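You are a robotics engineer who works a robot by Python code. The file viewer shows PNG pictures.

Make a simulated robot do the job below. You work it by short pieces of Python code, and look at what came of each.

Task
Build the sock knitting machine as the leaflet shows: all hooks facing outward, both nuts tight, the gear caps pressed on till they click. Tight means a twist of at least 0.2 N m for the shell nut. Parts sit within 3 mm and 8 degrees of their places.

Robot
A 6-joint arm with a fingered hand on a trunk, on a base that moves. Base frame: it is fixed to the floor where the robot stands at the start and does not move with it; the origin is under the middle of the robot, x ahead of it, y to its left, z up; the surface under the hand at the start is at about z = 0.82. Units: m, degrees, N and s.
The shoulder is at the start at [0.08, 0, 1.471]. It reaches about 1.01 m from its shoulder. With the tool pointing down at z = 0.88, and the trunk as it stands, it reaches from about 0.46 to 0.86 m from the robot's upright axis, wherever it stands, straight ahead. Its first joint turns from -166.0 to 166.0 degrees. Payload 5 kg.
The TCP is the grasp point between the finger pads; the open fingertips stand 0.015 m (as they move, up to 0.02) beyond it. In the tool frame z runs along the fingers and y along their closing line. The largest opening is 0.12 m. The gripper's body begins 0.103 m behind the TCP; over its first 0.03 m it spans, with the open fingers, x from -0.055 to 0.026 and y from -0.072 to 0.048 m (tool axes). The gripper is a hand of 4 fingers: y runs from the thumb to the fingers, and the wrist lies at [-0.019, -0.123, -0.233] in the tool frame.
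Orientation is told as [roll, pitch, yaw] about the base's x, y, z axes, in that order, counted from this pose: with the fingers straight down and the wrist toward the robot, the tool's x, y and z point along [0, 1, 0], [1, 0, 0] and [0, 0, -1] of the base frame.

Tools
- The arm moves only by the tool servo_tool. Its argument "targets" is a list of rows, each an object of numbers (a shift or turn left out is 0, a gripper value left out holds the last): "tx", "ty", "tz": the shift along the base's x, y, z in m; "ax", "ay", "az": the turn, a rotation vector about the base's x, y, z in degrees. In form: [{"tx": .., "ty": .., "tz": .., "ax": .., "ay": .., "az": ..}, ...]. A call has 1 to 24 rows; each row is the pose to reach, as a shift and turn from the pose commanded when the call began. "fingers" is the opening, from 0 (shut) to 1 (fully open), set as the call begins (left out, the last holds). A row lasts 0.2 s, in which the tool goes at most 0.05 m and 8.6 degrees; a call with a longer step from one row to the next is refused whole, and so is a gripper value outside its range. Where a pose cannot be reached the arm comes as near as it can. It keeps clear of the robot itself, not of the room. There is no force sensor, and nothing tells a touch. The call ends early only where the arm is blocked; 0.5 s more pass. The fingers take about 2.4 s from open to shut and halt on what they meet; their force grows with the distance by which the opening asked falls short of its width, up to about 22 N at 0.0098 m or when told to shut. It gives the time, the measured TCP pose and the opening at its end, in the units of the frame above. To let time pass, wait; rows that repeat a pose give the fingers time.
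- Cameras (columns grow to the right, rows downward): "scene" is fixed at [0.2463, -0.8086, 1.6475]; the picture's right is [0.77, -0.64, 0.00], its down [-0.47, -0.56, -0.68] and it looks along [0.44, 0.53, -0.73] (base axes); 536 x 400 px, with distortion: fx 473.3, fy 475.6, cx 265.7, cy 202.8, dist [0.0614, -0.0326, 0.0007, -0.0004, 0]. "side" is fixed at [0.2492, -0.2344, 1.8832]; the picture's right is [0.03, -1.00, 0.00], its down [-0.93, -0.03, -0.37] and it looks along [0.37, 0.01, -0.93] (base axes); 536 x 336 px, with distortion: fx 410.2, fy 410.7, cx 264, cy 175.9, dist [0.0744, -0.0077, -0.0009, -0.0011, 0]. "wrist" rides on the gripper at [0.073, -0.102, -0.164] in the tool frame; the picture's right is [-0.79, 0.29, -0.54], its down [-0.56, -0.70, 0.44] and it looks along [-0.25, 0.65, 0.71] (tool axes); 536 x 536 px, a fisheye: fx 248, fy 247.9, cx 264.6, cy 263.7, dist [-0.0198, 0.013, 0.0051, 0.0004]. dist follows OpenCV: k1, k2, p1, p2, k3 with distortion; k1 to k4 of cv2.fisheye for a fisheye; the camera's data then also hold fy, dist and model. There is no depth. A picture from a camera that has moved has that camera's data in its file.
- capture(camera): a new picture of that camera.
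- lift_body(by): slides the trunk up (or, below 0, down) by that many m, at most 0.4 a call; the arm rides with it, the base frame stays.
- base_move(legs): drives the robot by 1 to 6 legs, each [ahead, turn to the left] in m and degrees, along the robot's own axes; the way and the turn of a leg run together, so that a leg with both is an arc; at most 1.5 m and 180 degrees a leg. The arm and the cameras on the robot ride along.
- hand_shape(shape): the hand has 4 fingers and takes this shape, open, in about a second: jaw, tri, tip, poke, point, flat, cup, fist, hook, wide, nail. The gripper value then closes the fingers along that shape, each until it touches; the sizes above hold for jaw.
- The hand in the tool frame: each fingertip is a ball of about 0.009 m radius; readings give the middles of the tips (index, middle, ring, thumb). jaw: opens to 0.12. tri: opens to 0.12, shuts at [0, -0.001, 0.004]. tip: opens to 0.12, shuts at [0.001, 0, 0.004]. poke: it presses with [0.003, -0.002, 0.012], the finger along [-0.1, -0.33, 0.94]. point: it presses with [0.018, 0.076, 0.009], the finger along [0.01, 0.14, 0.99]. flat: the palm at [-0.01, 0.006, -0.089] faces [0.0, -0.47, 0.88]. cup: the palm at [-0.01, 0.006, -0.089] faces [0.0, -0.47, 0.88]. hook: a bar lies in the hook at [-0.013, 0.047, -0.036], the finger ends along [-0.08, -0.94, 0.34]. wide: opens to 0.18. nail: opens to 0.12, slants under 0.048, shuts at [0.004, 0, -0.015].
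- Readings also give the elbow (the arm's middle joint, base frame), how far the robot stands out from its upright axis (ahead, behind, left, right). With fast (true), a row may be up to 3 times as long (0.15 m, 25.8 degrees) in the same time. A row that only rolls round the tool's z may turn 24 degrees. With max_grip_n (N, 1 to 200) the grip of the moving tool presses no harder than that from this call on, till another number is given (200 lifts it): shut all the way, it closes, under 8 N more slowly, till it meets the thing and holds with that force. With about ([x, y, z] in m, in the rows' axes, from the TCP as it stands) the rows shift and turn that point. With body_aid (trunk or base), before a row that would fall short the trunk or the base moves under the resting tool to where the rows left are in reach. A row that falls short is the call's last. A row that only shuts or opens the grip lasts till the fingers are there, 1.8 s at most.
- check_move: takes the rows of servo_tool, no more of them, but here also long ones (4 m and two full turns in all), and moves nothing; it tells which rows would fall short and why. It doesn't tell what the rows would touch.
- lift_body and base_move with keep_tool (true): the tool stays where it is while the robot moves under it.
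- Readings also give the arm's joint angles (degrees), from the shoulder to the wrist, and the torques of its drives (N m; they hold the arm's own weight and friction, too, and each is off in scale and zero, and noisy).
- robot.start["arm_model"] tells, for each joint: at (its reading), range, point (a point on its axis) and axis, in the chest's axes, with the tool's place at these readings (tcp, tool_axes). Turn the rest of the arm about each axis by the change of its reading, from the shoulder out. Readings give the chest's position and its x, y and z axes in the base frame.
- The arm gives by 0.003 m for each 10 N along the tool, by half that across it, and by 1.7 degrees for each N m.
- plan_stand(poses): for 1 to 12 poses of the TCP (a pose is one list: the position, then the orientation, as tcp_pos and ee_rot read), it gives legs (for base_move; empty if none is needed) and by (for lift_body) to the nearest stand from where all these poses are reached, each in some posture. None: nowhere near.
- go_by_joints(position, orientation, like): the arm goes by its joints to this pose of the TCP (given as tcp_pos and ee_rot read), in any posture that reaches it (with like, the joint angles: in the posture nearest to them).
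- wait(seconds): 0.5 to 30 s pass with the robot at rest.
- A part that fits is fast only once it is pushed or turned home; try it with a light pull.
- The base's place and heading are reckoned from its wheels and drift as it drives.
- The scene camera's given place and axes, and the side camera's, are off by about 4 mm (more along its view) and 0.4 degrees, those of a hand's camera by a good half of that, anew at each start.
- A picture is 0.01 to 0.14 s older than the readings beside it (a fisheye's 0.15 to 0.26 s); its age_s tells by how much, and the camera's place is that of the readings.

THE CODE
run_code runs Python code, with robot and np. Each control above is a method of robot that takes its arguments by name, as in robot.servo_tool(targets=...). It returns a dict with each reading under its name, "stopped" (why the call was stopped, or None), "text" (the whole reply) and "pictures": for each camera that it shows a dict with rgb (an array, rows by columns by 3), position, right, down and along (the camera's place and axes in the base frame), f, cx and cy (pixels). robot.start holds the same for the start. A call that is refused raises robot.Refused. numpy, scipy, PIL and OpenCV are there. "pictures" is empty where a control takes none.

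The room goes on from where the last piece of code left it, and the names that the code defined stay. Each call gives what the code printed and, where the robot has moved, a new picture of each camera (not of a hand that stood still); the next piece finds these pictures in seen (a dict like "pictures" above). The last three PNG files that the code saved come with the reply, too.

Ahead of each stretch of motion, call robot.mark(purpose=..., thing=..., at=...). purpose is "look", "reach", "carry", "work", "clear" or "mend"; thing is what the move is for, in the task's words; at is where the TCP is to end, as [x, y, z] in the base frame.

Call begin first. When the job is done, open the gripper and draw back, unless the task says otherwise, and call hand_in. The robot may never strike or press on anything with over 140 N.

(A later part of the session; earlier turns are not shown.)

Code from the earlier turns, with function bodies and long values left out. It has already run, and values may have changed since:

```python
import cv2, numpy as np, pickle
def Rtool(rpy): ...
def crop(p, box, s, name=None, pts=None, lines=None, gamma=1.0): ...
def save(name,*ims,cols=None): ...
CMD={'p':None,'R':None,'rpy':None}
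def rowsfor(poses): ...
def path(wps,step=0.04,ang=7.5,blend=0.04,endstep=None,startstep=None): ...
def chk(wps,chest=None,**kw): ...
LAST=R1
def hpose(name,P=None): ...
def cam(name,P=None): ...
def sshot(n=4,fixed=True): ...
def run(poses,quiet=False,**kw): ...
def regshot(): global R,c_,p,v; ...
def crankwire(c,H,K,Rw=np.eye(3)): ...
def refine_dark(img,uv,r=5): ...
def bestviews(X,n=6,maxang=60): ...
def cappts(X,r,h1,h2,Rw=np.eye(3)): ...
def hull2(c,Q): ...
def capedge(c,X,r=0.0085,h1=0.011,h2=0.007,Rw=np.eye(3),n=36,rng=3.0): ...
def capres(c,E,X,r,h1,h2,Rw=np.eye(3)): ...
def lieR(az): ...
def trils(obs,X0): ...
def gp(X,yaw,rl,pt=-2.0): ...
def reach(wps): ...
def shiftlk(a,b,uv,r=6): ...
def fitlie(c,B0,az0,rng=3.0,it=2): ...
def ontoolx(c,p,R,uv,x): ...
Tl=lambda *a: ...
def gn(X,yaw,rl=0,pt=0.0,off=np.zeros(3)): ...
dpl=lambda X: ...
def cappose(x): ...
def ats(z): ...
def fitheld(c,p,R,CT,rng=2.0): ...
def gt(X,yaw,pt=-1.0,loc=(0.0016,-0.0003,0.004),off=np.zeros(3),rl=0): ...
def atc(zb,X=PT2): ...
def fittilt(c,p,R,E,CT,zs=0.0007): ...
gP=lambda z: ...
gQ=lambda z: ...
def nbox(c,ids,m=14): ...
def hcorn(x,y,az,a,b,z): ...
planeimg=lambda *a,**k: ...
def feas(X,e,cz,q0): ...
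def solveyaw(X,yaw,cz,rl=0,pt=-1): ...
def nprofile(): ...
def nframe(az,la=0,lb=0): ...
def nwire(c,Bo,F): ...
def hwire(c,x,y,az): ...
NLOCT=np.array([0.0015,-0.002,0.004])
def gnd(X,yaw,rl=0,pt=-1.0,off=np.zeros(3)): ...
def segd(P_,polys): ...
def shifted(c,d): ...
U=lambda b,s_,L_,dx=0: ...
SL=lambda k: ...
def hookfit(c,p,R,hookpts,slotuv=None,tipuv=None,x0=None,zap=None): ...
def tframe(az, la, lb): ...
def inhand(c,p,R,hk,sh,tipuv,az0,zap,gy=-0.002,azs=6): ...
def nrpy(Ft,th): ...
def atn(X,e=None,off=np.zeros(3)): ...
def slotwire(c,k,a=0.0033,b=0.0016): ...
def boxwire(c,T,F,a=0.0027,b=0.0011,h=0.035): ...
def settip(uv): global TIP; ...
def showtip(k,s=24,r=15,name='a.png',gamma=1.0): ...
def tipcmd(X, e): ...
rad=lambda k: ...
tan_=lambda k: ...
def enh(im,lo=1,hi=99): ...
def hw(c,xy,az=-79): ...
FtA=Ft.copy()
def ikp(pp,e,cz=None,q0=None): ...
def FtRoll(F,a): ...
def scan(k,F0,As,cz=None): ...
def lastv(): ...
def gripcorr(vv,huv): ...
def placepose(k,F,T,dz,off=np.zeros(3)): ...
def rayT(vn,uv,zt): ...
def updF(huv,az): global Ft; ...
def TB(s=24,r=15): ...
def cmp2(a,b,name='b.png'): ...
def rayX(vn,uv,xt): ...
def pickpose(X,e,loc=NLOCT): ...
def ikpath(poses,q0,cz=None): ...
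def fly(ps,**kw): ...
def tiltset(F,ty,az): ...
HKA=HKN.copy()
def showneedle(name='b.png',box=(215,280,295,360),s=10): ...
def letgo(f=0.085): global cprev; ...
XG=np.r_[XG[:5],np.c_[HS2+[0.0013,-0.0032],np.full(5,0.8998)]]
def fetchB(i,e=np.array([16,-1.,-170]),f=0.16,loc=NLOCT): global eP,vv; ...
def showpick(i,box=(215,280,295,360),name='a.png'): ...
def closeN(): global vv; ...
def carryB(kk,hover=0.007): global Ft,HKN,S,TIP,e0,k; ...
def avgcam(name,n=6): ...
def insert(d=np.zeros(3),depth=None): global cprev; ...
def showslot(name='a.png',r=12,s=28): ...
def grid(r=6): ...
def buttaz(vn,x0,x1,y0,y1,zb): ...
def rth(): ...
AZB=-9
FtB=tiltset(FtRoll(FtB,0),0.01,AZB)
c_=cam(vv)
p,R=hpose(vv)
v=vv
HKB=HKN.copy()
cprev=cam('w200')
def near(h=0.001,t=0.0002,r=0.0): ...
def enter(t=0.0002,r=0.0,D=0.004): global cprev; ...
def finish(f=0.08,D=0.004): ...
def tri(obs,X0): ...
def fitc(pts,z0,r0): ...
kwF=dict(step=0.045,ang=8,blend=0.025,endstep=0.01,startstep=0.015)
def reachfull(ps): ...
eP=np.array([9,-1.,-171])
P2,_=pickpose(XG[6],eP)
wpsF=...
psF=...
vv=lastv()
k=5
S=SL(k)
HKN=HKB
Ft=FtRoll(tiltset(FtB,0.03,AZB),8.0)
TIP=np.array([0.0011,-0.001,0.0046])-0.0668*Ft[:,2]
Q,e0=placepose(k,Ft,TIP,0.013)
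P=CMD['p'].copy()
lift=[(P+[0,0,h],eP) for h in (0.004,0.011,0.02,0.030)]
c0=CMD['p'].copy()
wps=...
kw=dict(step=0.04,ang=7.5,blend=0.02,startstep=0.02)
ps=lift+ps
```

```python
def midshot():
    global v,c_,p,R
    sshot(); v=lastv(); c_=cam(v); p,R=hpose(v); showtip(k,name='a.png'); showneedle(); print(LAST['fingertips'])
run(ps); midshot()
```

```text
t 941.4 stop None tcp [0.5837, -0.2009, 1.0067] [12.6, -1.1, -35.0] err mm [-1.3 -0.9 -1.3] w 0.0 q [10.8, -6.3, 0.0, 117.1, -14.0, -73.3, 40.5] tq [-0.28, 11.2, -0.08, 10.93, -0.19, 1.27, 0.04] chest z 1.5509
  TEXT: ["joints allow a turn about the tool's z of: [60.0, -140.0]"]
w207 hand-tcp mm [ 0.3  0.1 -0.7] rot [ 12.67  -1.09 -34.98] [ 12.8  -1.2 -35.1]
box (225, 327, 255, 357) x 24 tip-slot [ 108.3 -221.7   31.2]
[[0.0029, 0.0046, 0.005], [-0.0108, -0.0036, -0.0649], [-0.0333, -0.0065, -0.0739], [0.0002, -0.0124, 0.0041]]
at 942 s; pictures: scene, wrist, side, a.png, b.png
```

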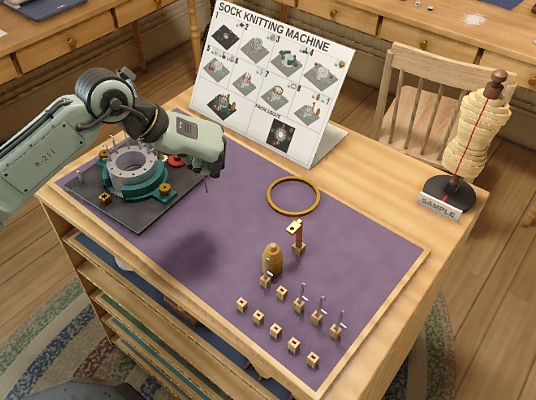

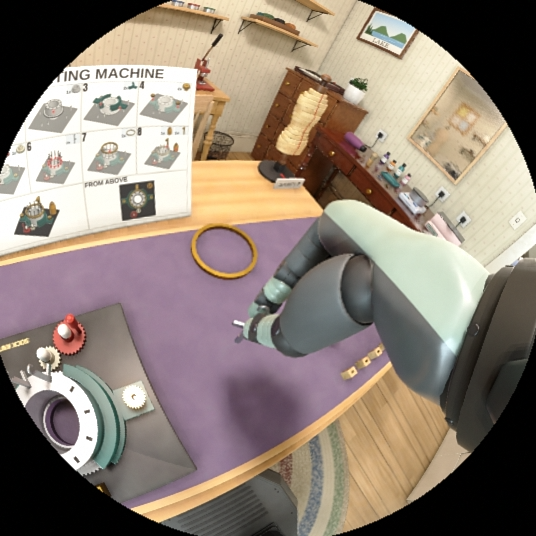

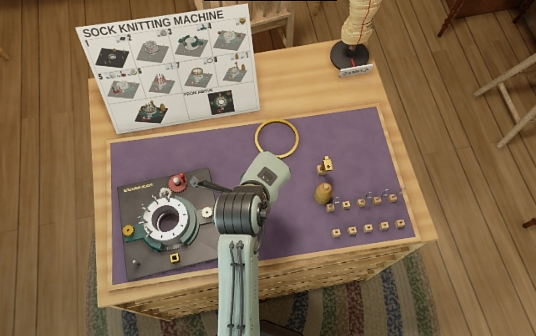

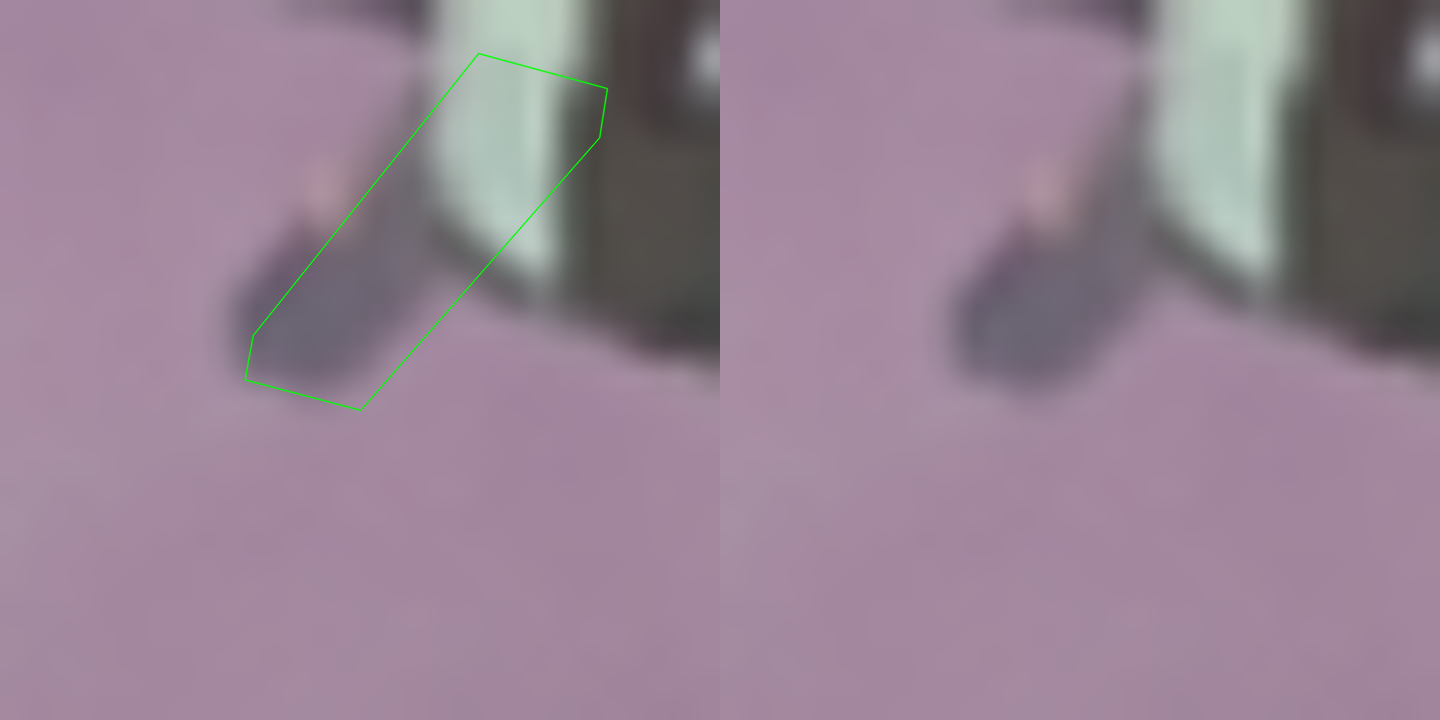

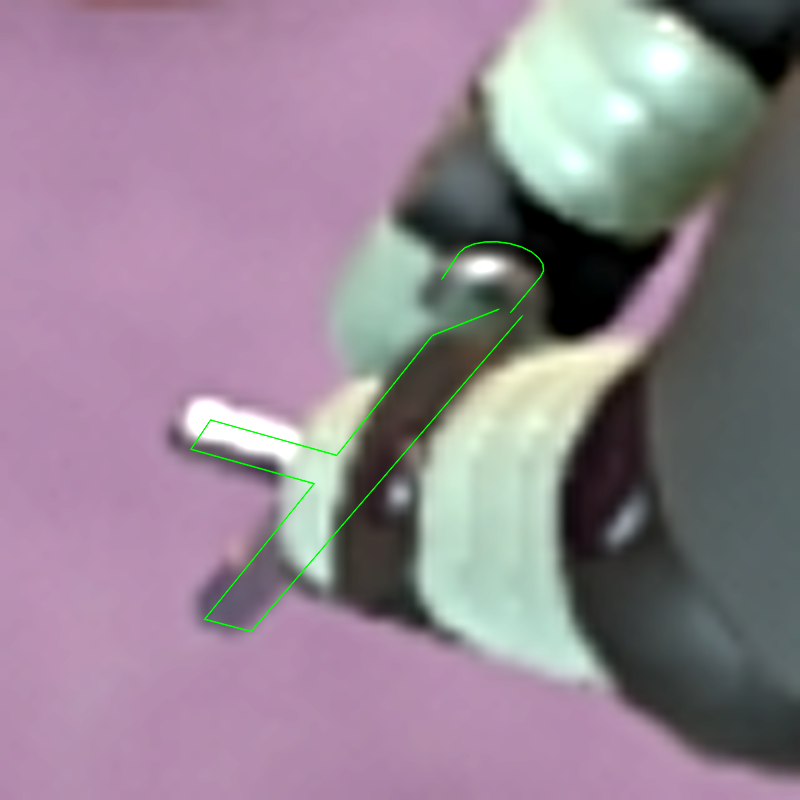

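```python
settip(U((225,327,255,357),24,[(291,359)])[0])
updF(U((215,280,295,360),10,[(478,263)])[0],AZB); showneedle('c.png')
def toslot(hover=0.010,via=[]):
    global e0,cprev
    cprev=c_
    Q,e0=placepose(k,Ft,TIP,hover); print(Q,e0)
    P=CMD['p']; d=np.r_[Q[:2]-P[:2],0]; d/=np.linalg.norm(d); sg=np.sign(e0[2]-CMD['rpy'][2])
    wps=via+[(Q-0.05*d+[0,0,0.016],e0-[0,0,6*sg]),(Q+[0,0,0.007],e0),(Q,e0)]
    kw=dict(step=0.04,ang=7.5,blend=0.03,endstep=0.008,startstep=0.02)
    ps=path(wps,**kw); t=reachfull(ps+[(Q-[0,0,hover+0.01],e0)]); print(len(ps),t[:200])
    assert t.startswith('every')
    fly(ps); regshot(); rth(); showtip(k,name='a.png'); cmp2(cprev,c_); print(LAST['fingertips'])
toslot()
```

```text
tip moved [0.8 0.3 0.2] tip-slot [ 109.  -221.2   31.2]
up in tool [ 0.2282 -0.0046 -0.9736] rpy [13.19  0.27 76.72]
[0.48   0.0254 0.9856] [13.1929  0.2657 76.721 ]
17 every row is in reach
fingertips at the last pose, as now bent (base frame): [[0.477, 0.031, 0.96], [0.503, 0.016, 1.025], [0.526, 0.009, 1.029], [0.476, 0.014, 0.96]]
t 945.7 stop None tcp [0.4793, 0.0264, 0.983] [13.1, 0.4, 76.7] err mm [-0.7  1.  -2.6] w 0.0 q [0.8, 5.6, 0.0, 100.6, 38.4, -97.5, -52.1] tq [0.82, 14.36, -0.13, 9.54, 1.17, 0.33, 0.03] chest z 1.5506
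  TEXT: ["joints allow a turn about the tool's z of: [120.0, -40.0]"]
w208 hand-tcp mm [-0.6 -1.5  1. ] rot [12.94  0.44 76.59] [13.   0.3 76.6]
rad -0.22 tan 0.08 h 7.14 tip px [236.65 341.48] slot px [234.83 343.18]
box (225, 326, 255, 356) x 24 tip-slot [ 0.2 -0.1  7.1]
[[0.0029, 0.0046, 0.005], [-0.0108, -0.0036, -0.0649], [-0.0333, -0.0065, -0.0739], [0.0002, -0.0124, 0.0041]]
at 946 s; pictures: scene, wrist, side, c.png, a.png, b.png
```

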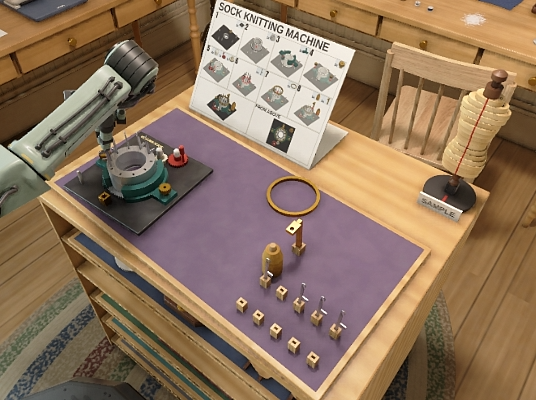

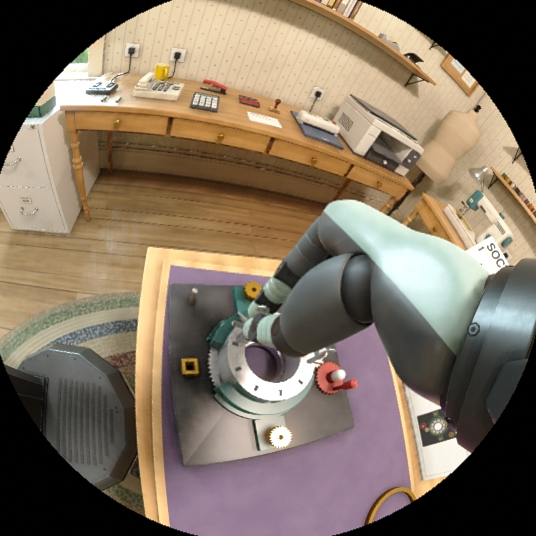

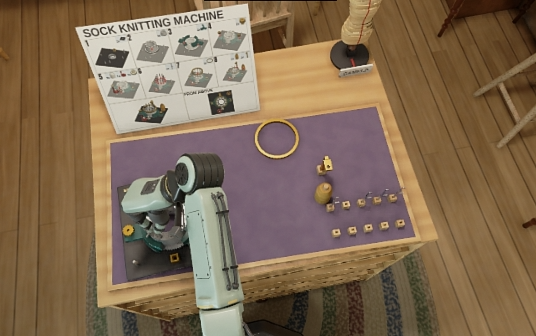

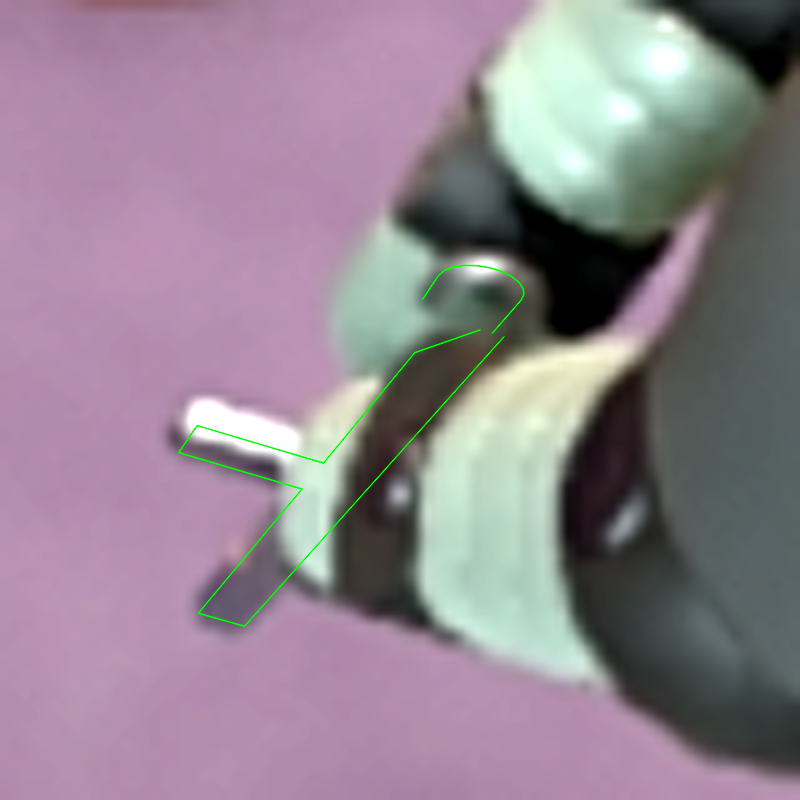

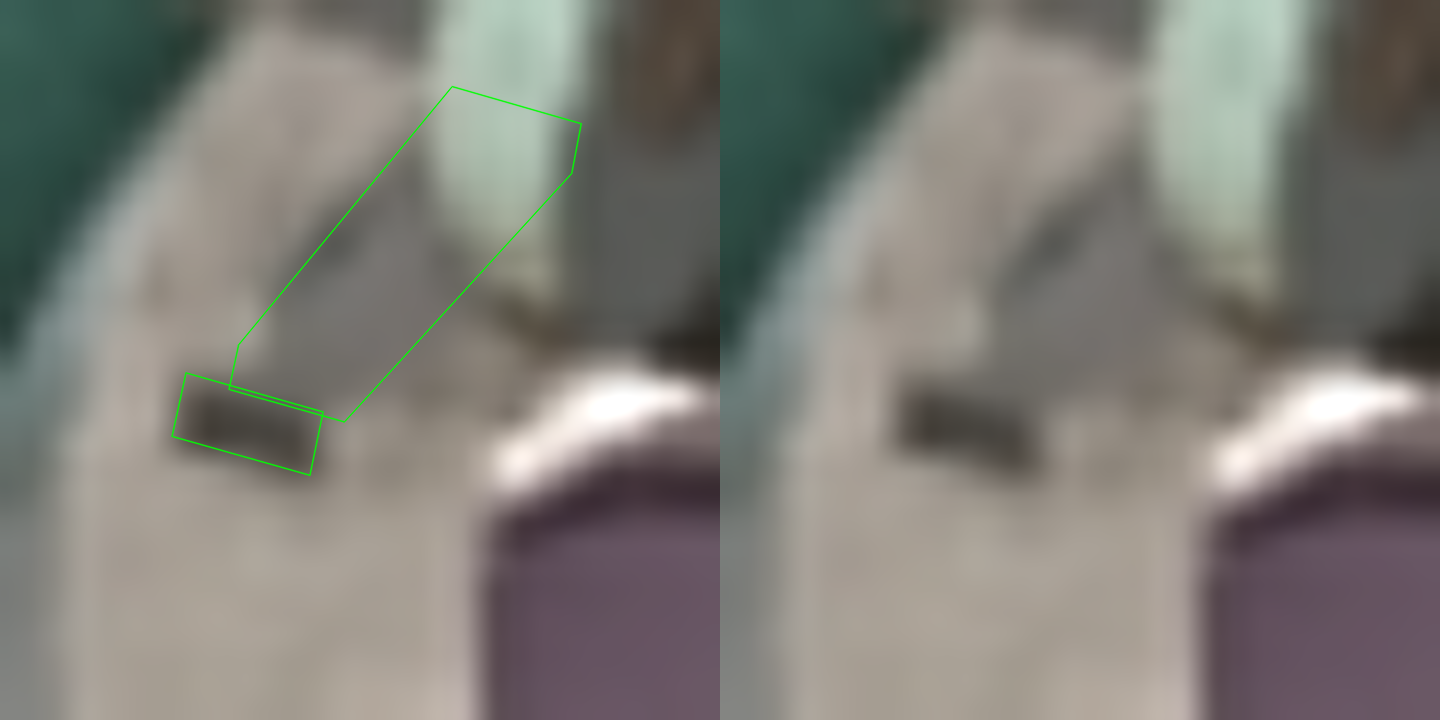

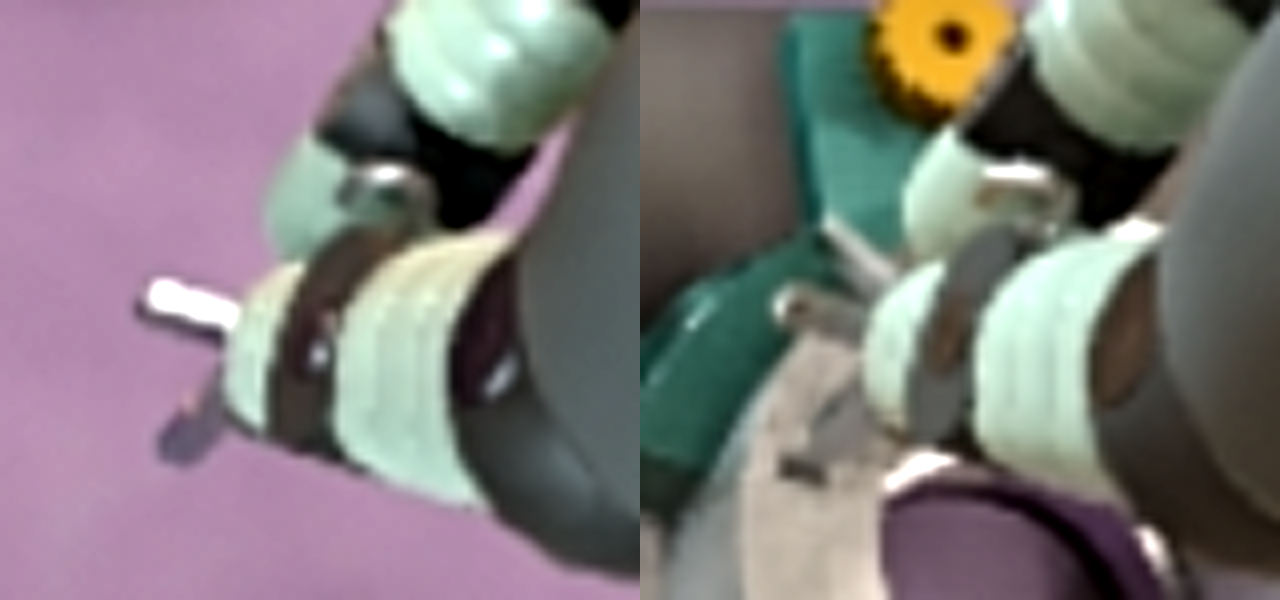

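```python
near(); showtip(k,name='a.png'); print(LAST['fingertips'])
```

```text
w209 hand-tcp mm [-0.6  0.1  1. ] rot [13.01  0.38 76.7 ] [13.   0.3 76.6]
rad -0.71 tan -0.17 h 1.64 tip px [236.65 341.48] slot px [235.61 341.88]
box (225, 326, 255, 356) x 24 tip-slot [0.7 0.1 1.6]
[[0.0029, 0.0046, 0.005], [-0.0108, -0.0036, -0.0649], [-0.0333, -0.0065, -0.0739], [0.0002, -0.0124, 0.0041]]
at 947 s; pictures: scene, wrist, side, a.png
```

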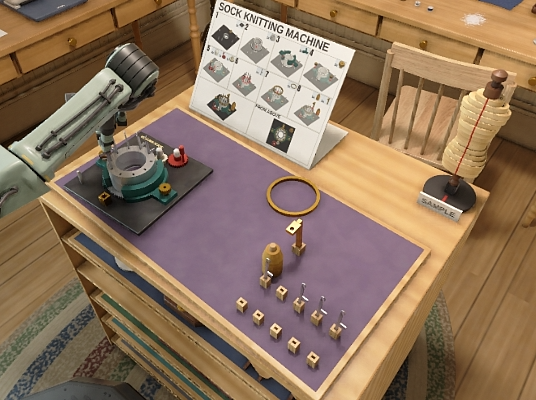

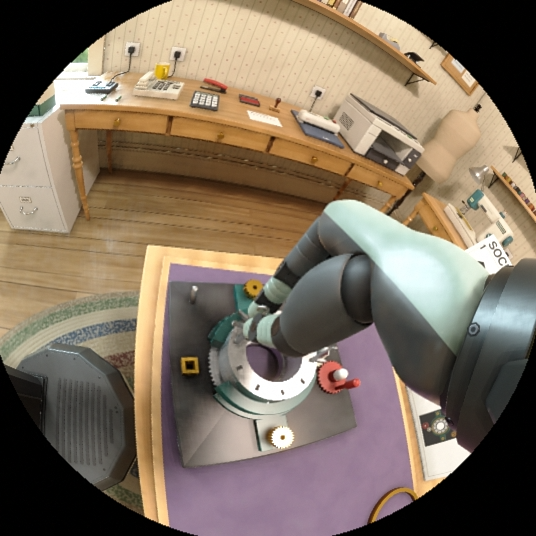

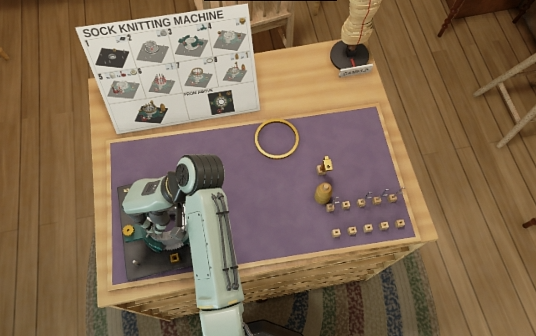

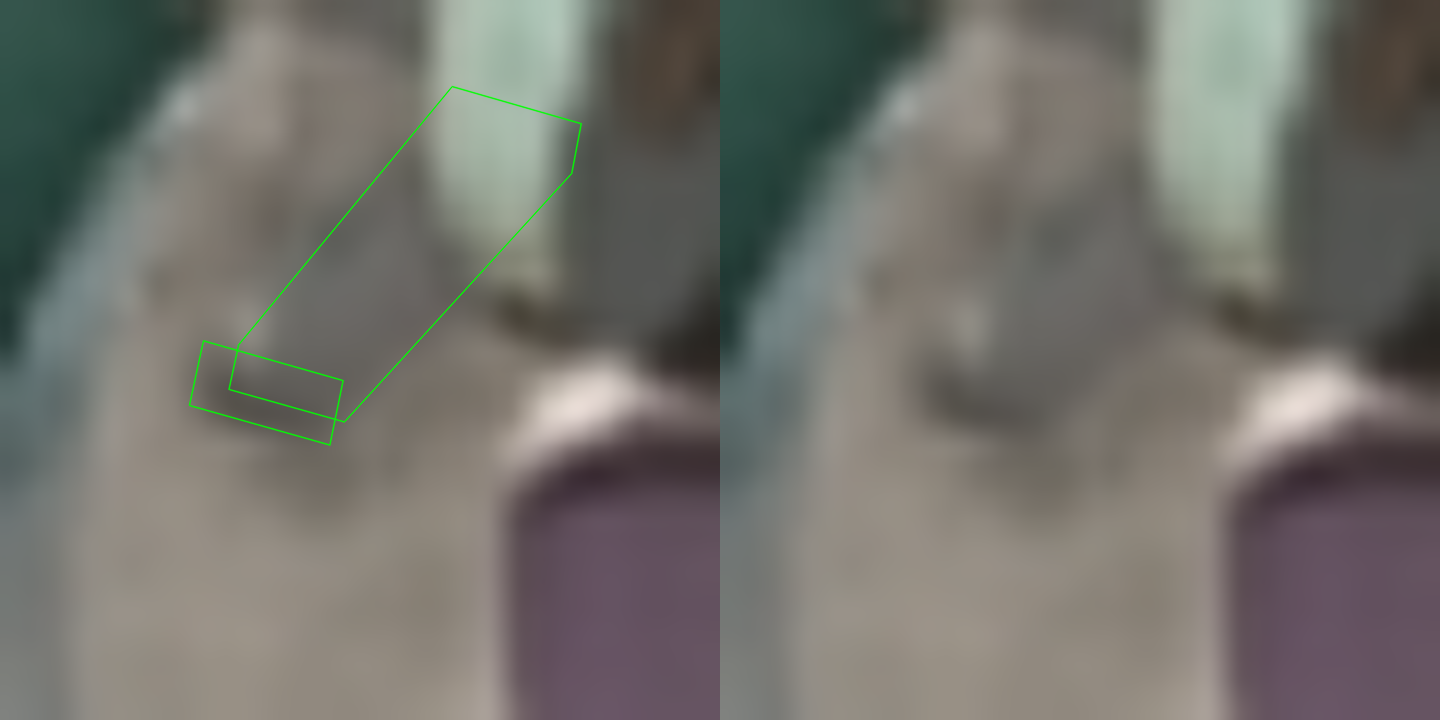

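```python
enter(t=0.0001,r=0.0001)
```

```text
w210 hand-tcp mm [-1.1  0.  -1.6] rot [13.05  0.41 76.72] [13.   0.3 76.6]
rad 0.43 tan -0.02 h -3.50 tip px [236.65 341.48] slot px [237.86 340.67]
tips moved [[0.0, 0.0, 0.0], [0.0, 0.0, 0.0]] dW [-0.11  0.19 -0.69  0.01]
at 949 s; pictures: scene, wrist, side, b.png
```

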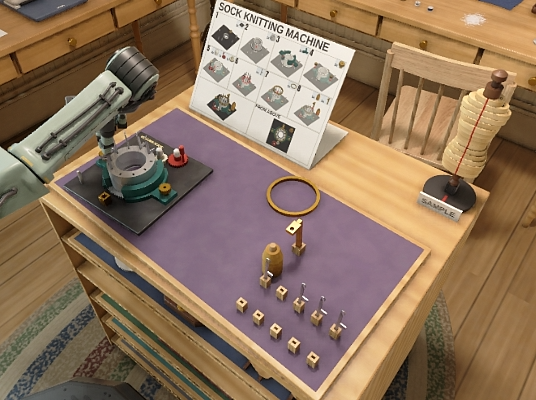

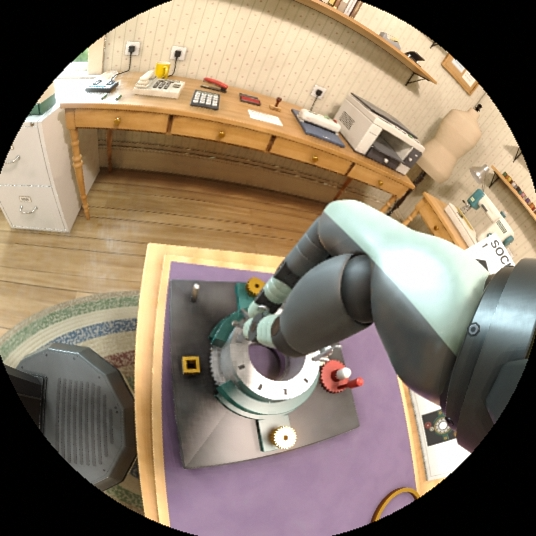

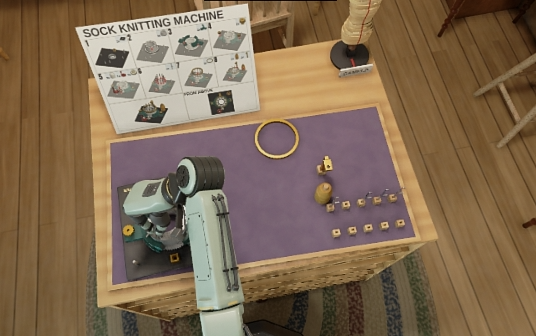

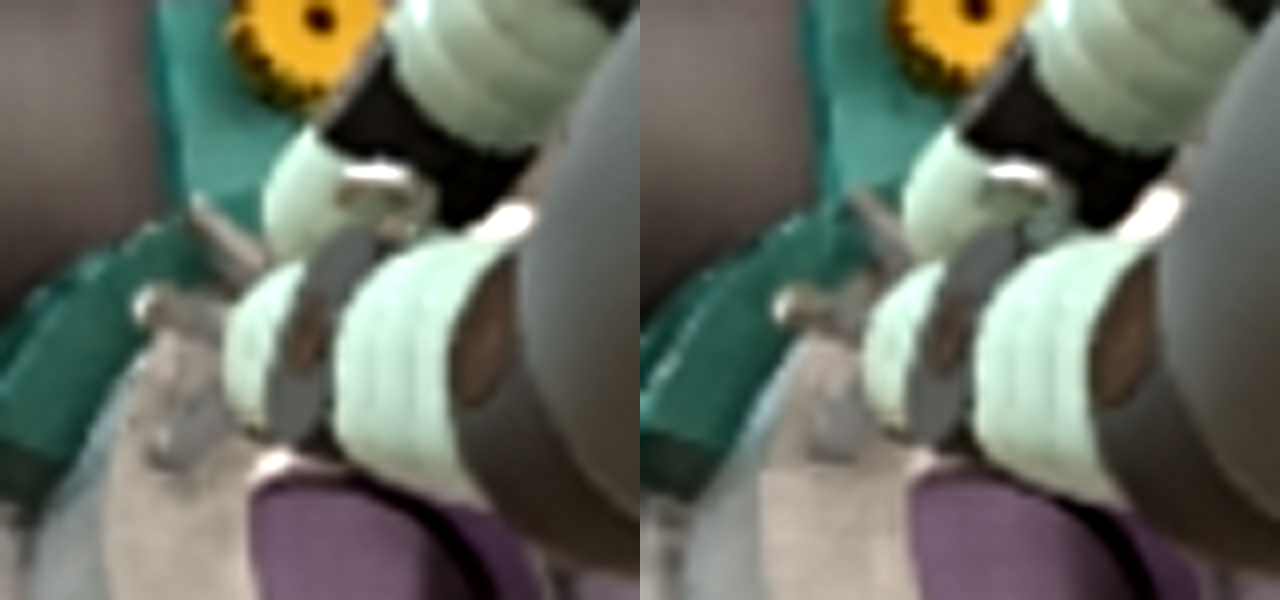

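```python
finish()
```

```text
w211 hand-tcp mm [-0.  -0.5 -0.3] rot [13.02  0.45 76.61] [13.   0.3 76.6]
rad 0.33 tan -0.11 h -8.40 tip px [236.65 341.48] slot px [238.95 339.39]
dW [ 0.    0.   -0.21 -0.04]
t 952.0 stop None tcp [0.4785, 0.0259, 0.9678] [13.0, 0.3, 76.6] err mm [-0.7  0.8 -1. ] w 0.0092 q [0.8, 5.2, 0.0, 98.4, 38.3, -95.4, -53.7] tq [0.53, 14.47, -0.2, 9.76, 1.1, 0.27, 0.0] chest z 1.5506
  TEXT: ["joints allow a turn about the tool's z of: [130.0, -40.0]"]
w212 hand-tcp mm [-0.  -0.5 -0.4] rot [13.02  0.44 76.62] [13.   0.3 76.6]
at 953 s; pictures: scene, wrist, side, b.png
```

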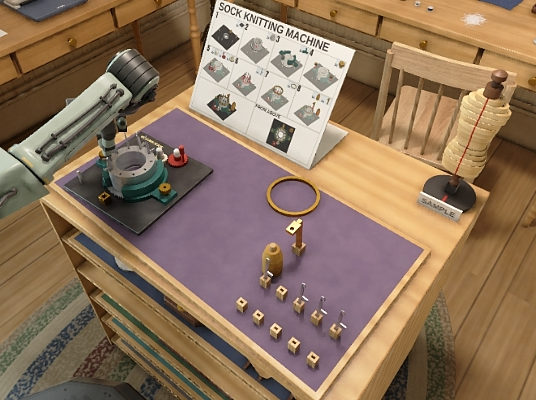

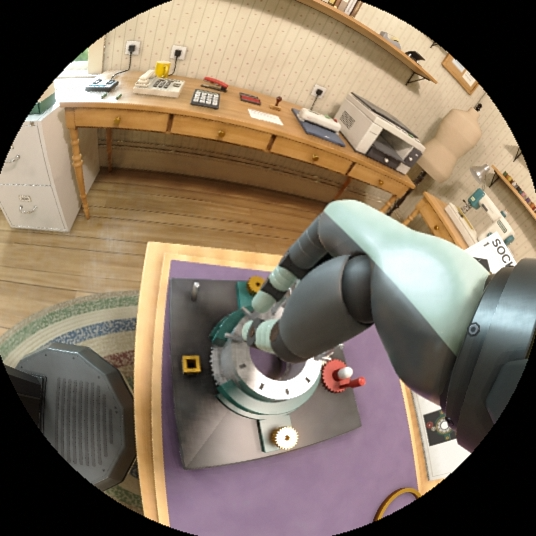

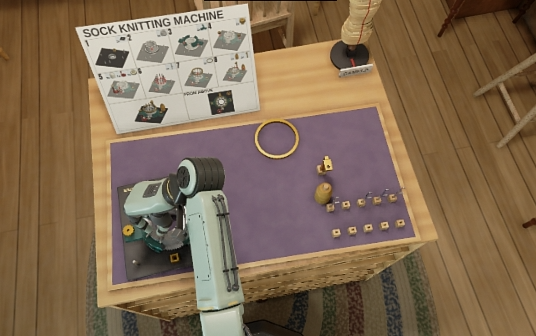

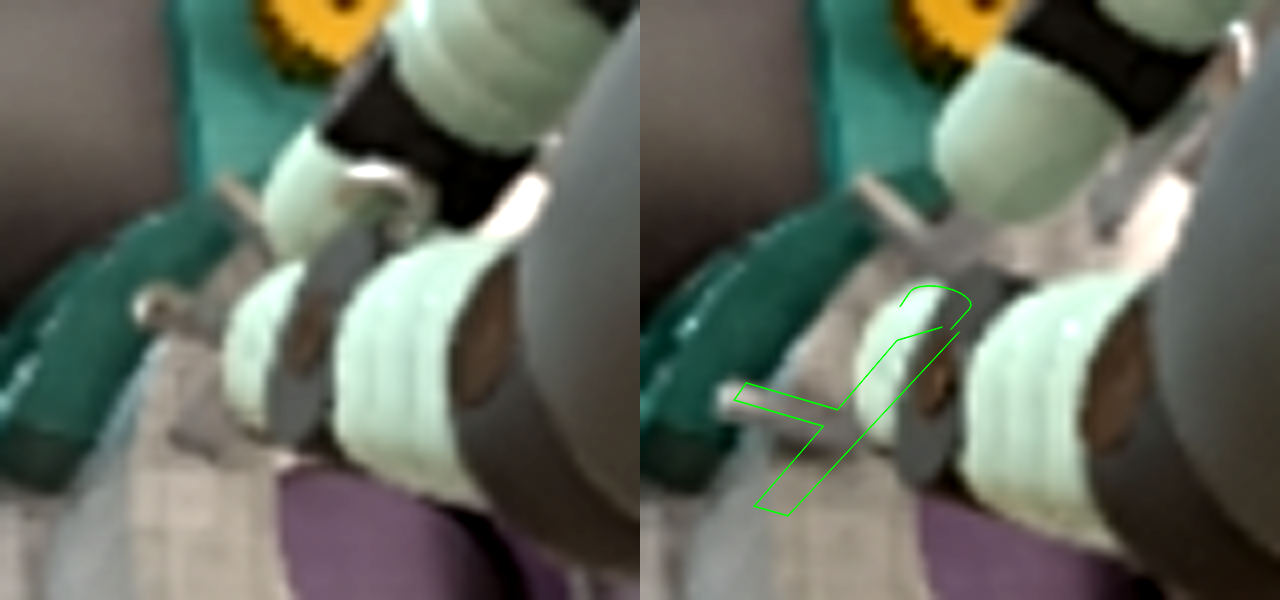

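```python
def fetchA(i,e=np.array([0,-1.,2]),f=0.16,loc=NLOCT,stop=0.002):
    global vv,eP
    eP=e; P2,_=pickpose(XG[i],e,loc)
    robot.mark(purpose='reach',thing='needle',at=P2.round(3).tolist())
    P=CMD['p'].copy(); r0=CMD['rpy'].copy()
    wps=[(P+[0,0,0.03],r0),(np.array([0.585,-0.2,0.995]),(r0+e)/2),(P2+[0,0.035,0.075],e),(P2+[0,0,0.04],e),(P2,e)]
    kw=dict(step=0.045,ang=8,blend=0.025,endstep=0.01,startstep=0.015)
    ps=path(wps,**kw)
    ps=[q for q in ps if q[0][2]>P2[2]+0.036 or np.linalg.norm(q[0][:2]-P2[:2])>0.02]+[(P2+[0,0,h],e) for h in (0.026,0.011,0.002) if h>stop]+[(P2+[0,0,stop],e)]
    t=reachfull(ps); print(len(ps),t[:100]); assert t.startswith('every')
    n=len(ps); m=max(n-24,3)
    run(ps[:m],quiet=True); run(ps[m:],fingers=f)
    sshot(); vv=lastv(); showpick(i)
fetchA(7)
```

```text
17 every row is in reach
fingertips at the last pose, as now bent (base frame): [[0.613, -0.481, 0.9], 
t 957.0 stop None tcp [0.5996, -0.4825, 0.9049] [0.1, -1.1, 2.0] err mm [ 0.6  1.1 -0.9] w 0.0175 q [53.8, 13.7, 0.0, 77.9, 27.8, -64.6, -49.1] tq [0.33, 18.89, -0.26, 10.87, 0.79, 0.72, 0.08] chest z 1.551
  TEXT: ["joints allow a turn about the tool's z of: [160.0, -70.0]"]
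w213 hand-tcp mm [-0.8 -2.  -1. ] rot [-0.2  -0.93  1.98] [ 0.  -1.1  2. ]
grip pt - XG mm [0.4 0.9 1. ]
at 958 s; pictures: scene, wrist, side, a.png
```

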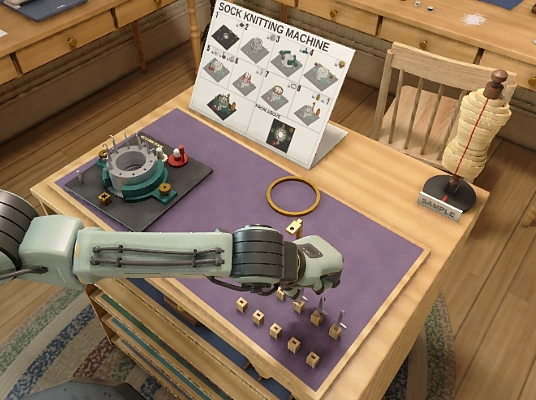

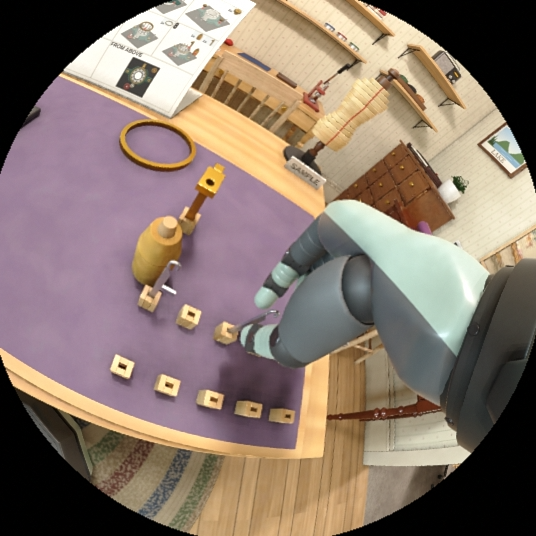

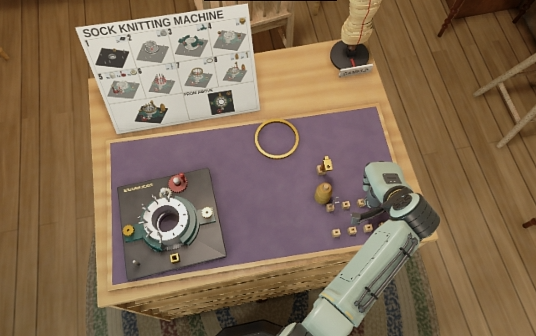

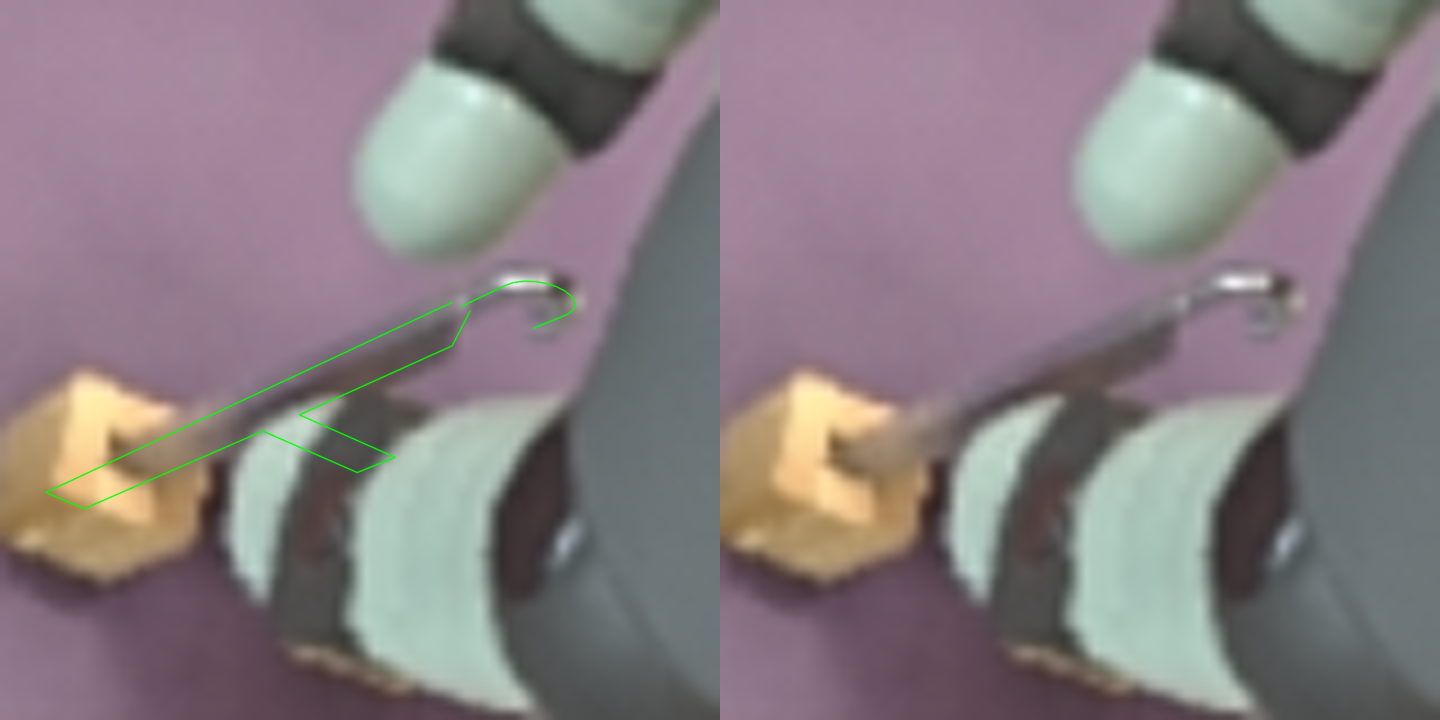

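```python
AZA=171
def carryA1(kk,roll=0,xm=0.58):
    global k,S,HKN,Ft,TIP
    closeN()
    k=kk; S=SL(k); HKN=HKA
    Ft=FtRoll(tiltset(FtA,0.06,AZA),-roll); TIP=np.array([0.0011,-0.0005,0.0046])-0.0668*Ft[:,2]
    Q,e=placepose(k,Ft,TIP,0.010); print(Q,e)
    P=CMD['p'].copy()
    robot.mark(purpose='carry',thing='needle',at=(Q-[0,0,0.018]).round(3).tolist())
    lift=[(P+[0,0,h],eP) for h in (0.004,0.011,0.02,0.032)]
    c0=CMD['p'].copy(); CMD['p']=lift[-1][0].copy()
    wps=[(P+[-0.004,0.002,0.075],eP),(np.r_[P[:2]+[-0.015,0.035],1.008],eP),(np.array([xm,-0.22,1.003]),0.5*(eP+e))]
    kw=dict(step=0.04,ang=7.5,blend=0.025,startstep=0.02)
    ps=path(wps,**kw); CMD['p']=c0; ps=lift+ps
    t=reachfull(ps); print(len(ps),t[:60]); assert t.startswith('every')
    run(ps); midshot()
carryA1(9)
```

```text
w 0.0
[ 0.5581 -0.0103  0.9861] [-3.8179 -3.452  41.1211]
14 every row is in reach
fingertips at the last pose, as now be
t 962.4 stop None tcp [0.5795, -0.2192, 1.0022] [-2.0, -2.4, 21.5] err mm [-0.5  0.8 -0.8] w 0.0 q [26.3, -2.0, 0.0, 113.3, 20.6, -77.5, -34.2] tq [0.69, 12.08, -0.04, 10.42, 0.73, 1.08, 0.05] chest z 1.551
  TEXT: ["joints allow a turn about the tool's z of: [120.0, -70.0]"]
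w214 hand-tcp mm [-0.4 -0.8 -1.3] rot [-1.98 -2.3  21.65] [-1.9 -2.4 21.6]
box (209, 320, 239, 350) x 24 tip-slot [  19.4 -207.7   25.8]
[[0.0032, 0.0068, 0.0068], [-0.0109, -0.0049, -0.065], [-0.0333, -0.006, -0.0742], [0.0007, -0.0108, 0.0029]]
at 963 s; pictures: scene, wrist, side, a.png, b.png
```

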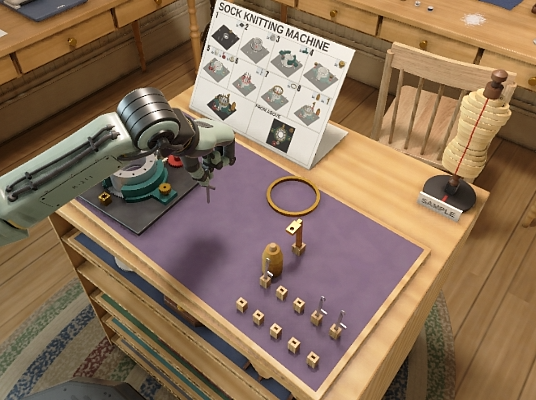

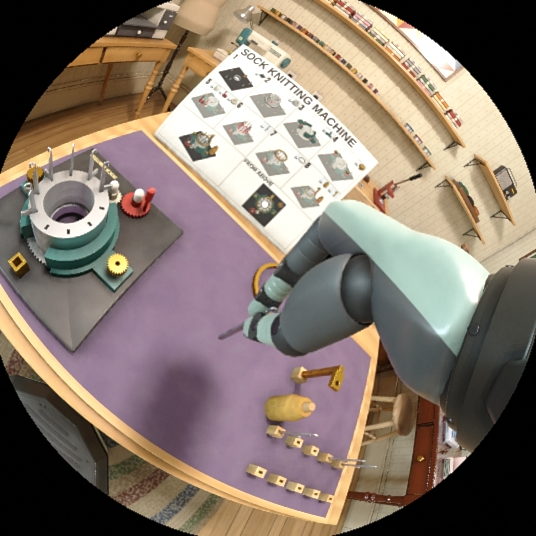

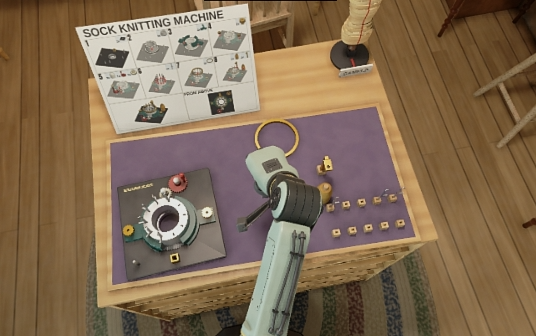

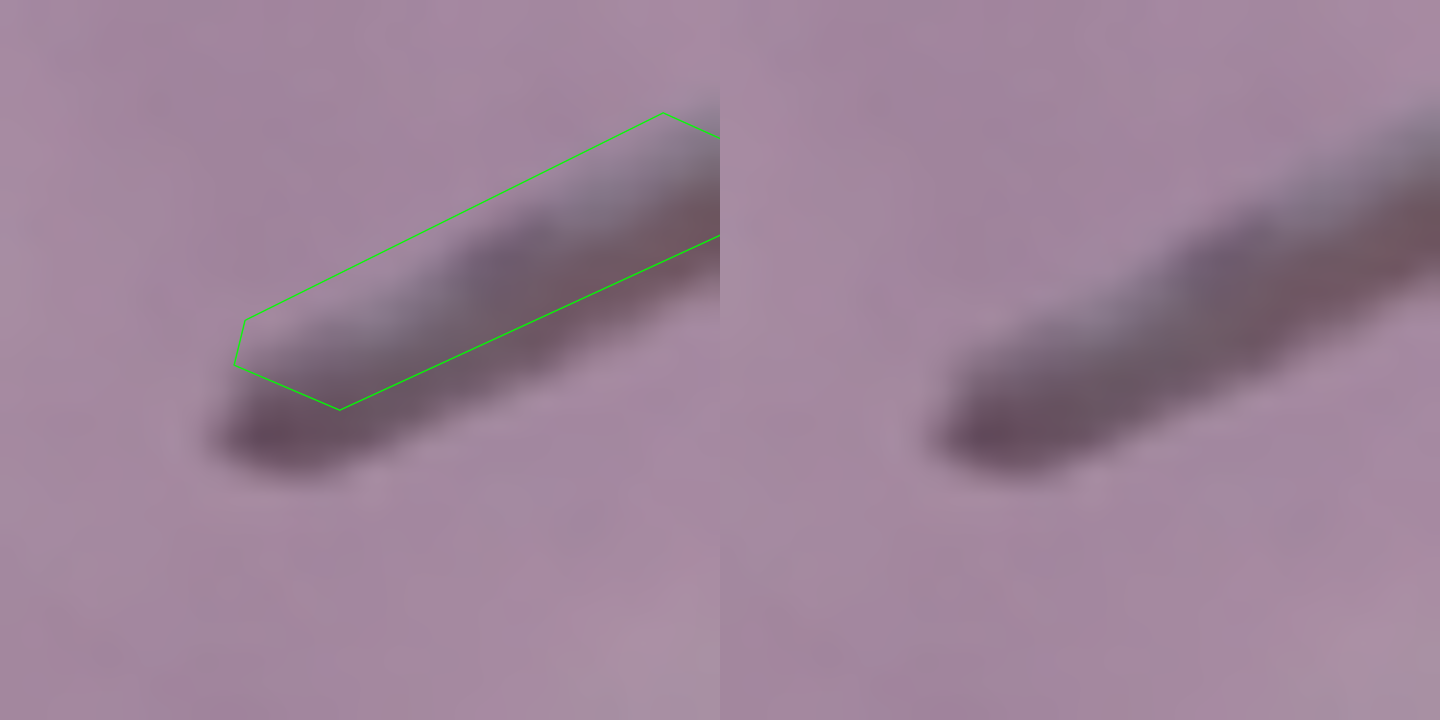

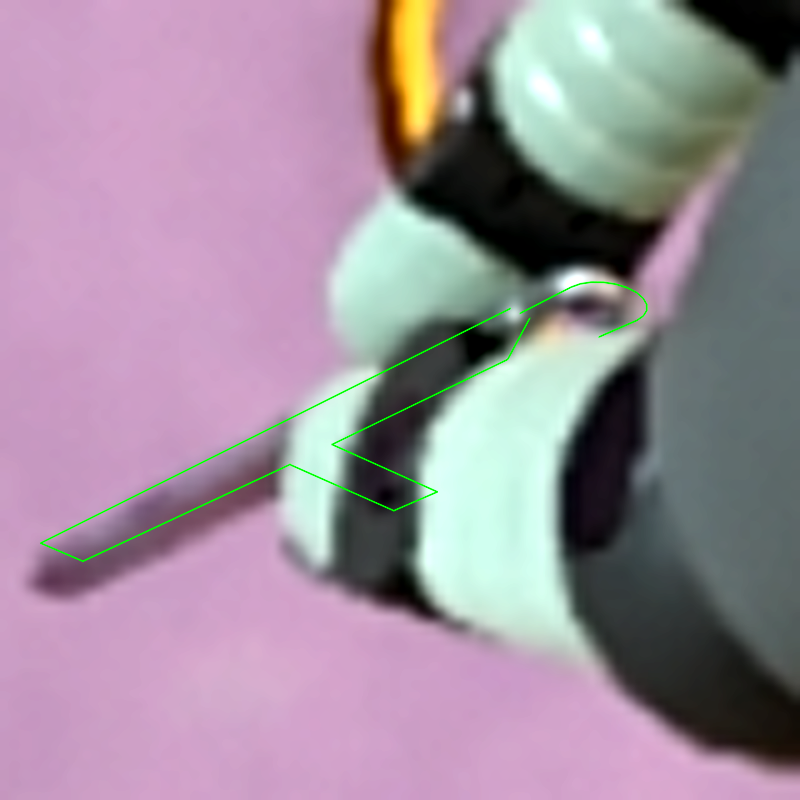

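```python
settip(U((209,320,239,350),24,[(274,434)])[0])
updF(U((215,280,295,360),10,[(580,278)])[0],AZA); showneedle('c.png',box=(205,280,295,350))
HB=(205,285,290,350)
toslot()
```

```text
tip moved [-0.5 -3.4 -0.1] tip-slot [  16.5 -209.4   25.8]
up in tool [-0.0498  0.0757 -0.9959] rpy [-2.86 -4.34 41.13]
[ 0.5602 -0.0093  0.9862] [-2.8599 -4.3429 41.126 ]
7 every row is in reach
fingertips at the last pose, as now bent (base frame): [[0.564, -0.002, 0.959], [0.558, -0.021, 1.03], [0.57, -0.039, 1.04], [0.551, -0.016, 0.96]]
t 964.7 stop None tcp [0.5614, -0.0079, 0.9851] [-3.2, -4.4, 41.0] err mm [ 1.2  1.4 -1.1] w 0.0 q [-1.9, -2.8, 0.0, 110.4, 15.7, -69.1, -27.8] tq [0.8, 11.68, -0.22, 11.06, 0.6, 1.24, 0.05] chest z 1.551
  TEXT: ["joints allow a turn about the tool's z of: [120.0, -90.0]"]
w215 hand-tcp mm [-1.  -0.5 -0.2] rot [-3.25 -4.44 40.91] [-3.2 -4.6 40.9]
rad 0.76 tan 0.49 h 7.60 tip px [219.94 337.6 ] slot px [215.92 339.4 ]
box (208, 323, 238, 353) x 24 tip-slot [ 0.9 -0.1  7.6]
[[0.0032, 0.0068, 0.0068], [-0.0109, -0.0049, -0.065], [-0.0333, -0.006, -0.0742], [0.0007, -0.0108, 0.0029]]
at 965 s; pictures: scene, wrist, side, c.png, a.png, b.png
```

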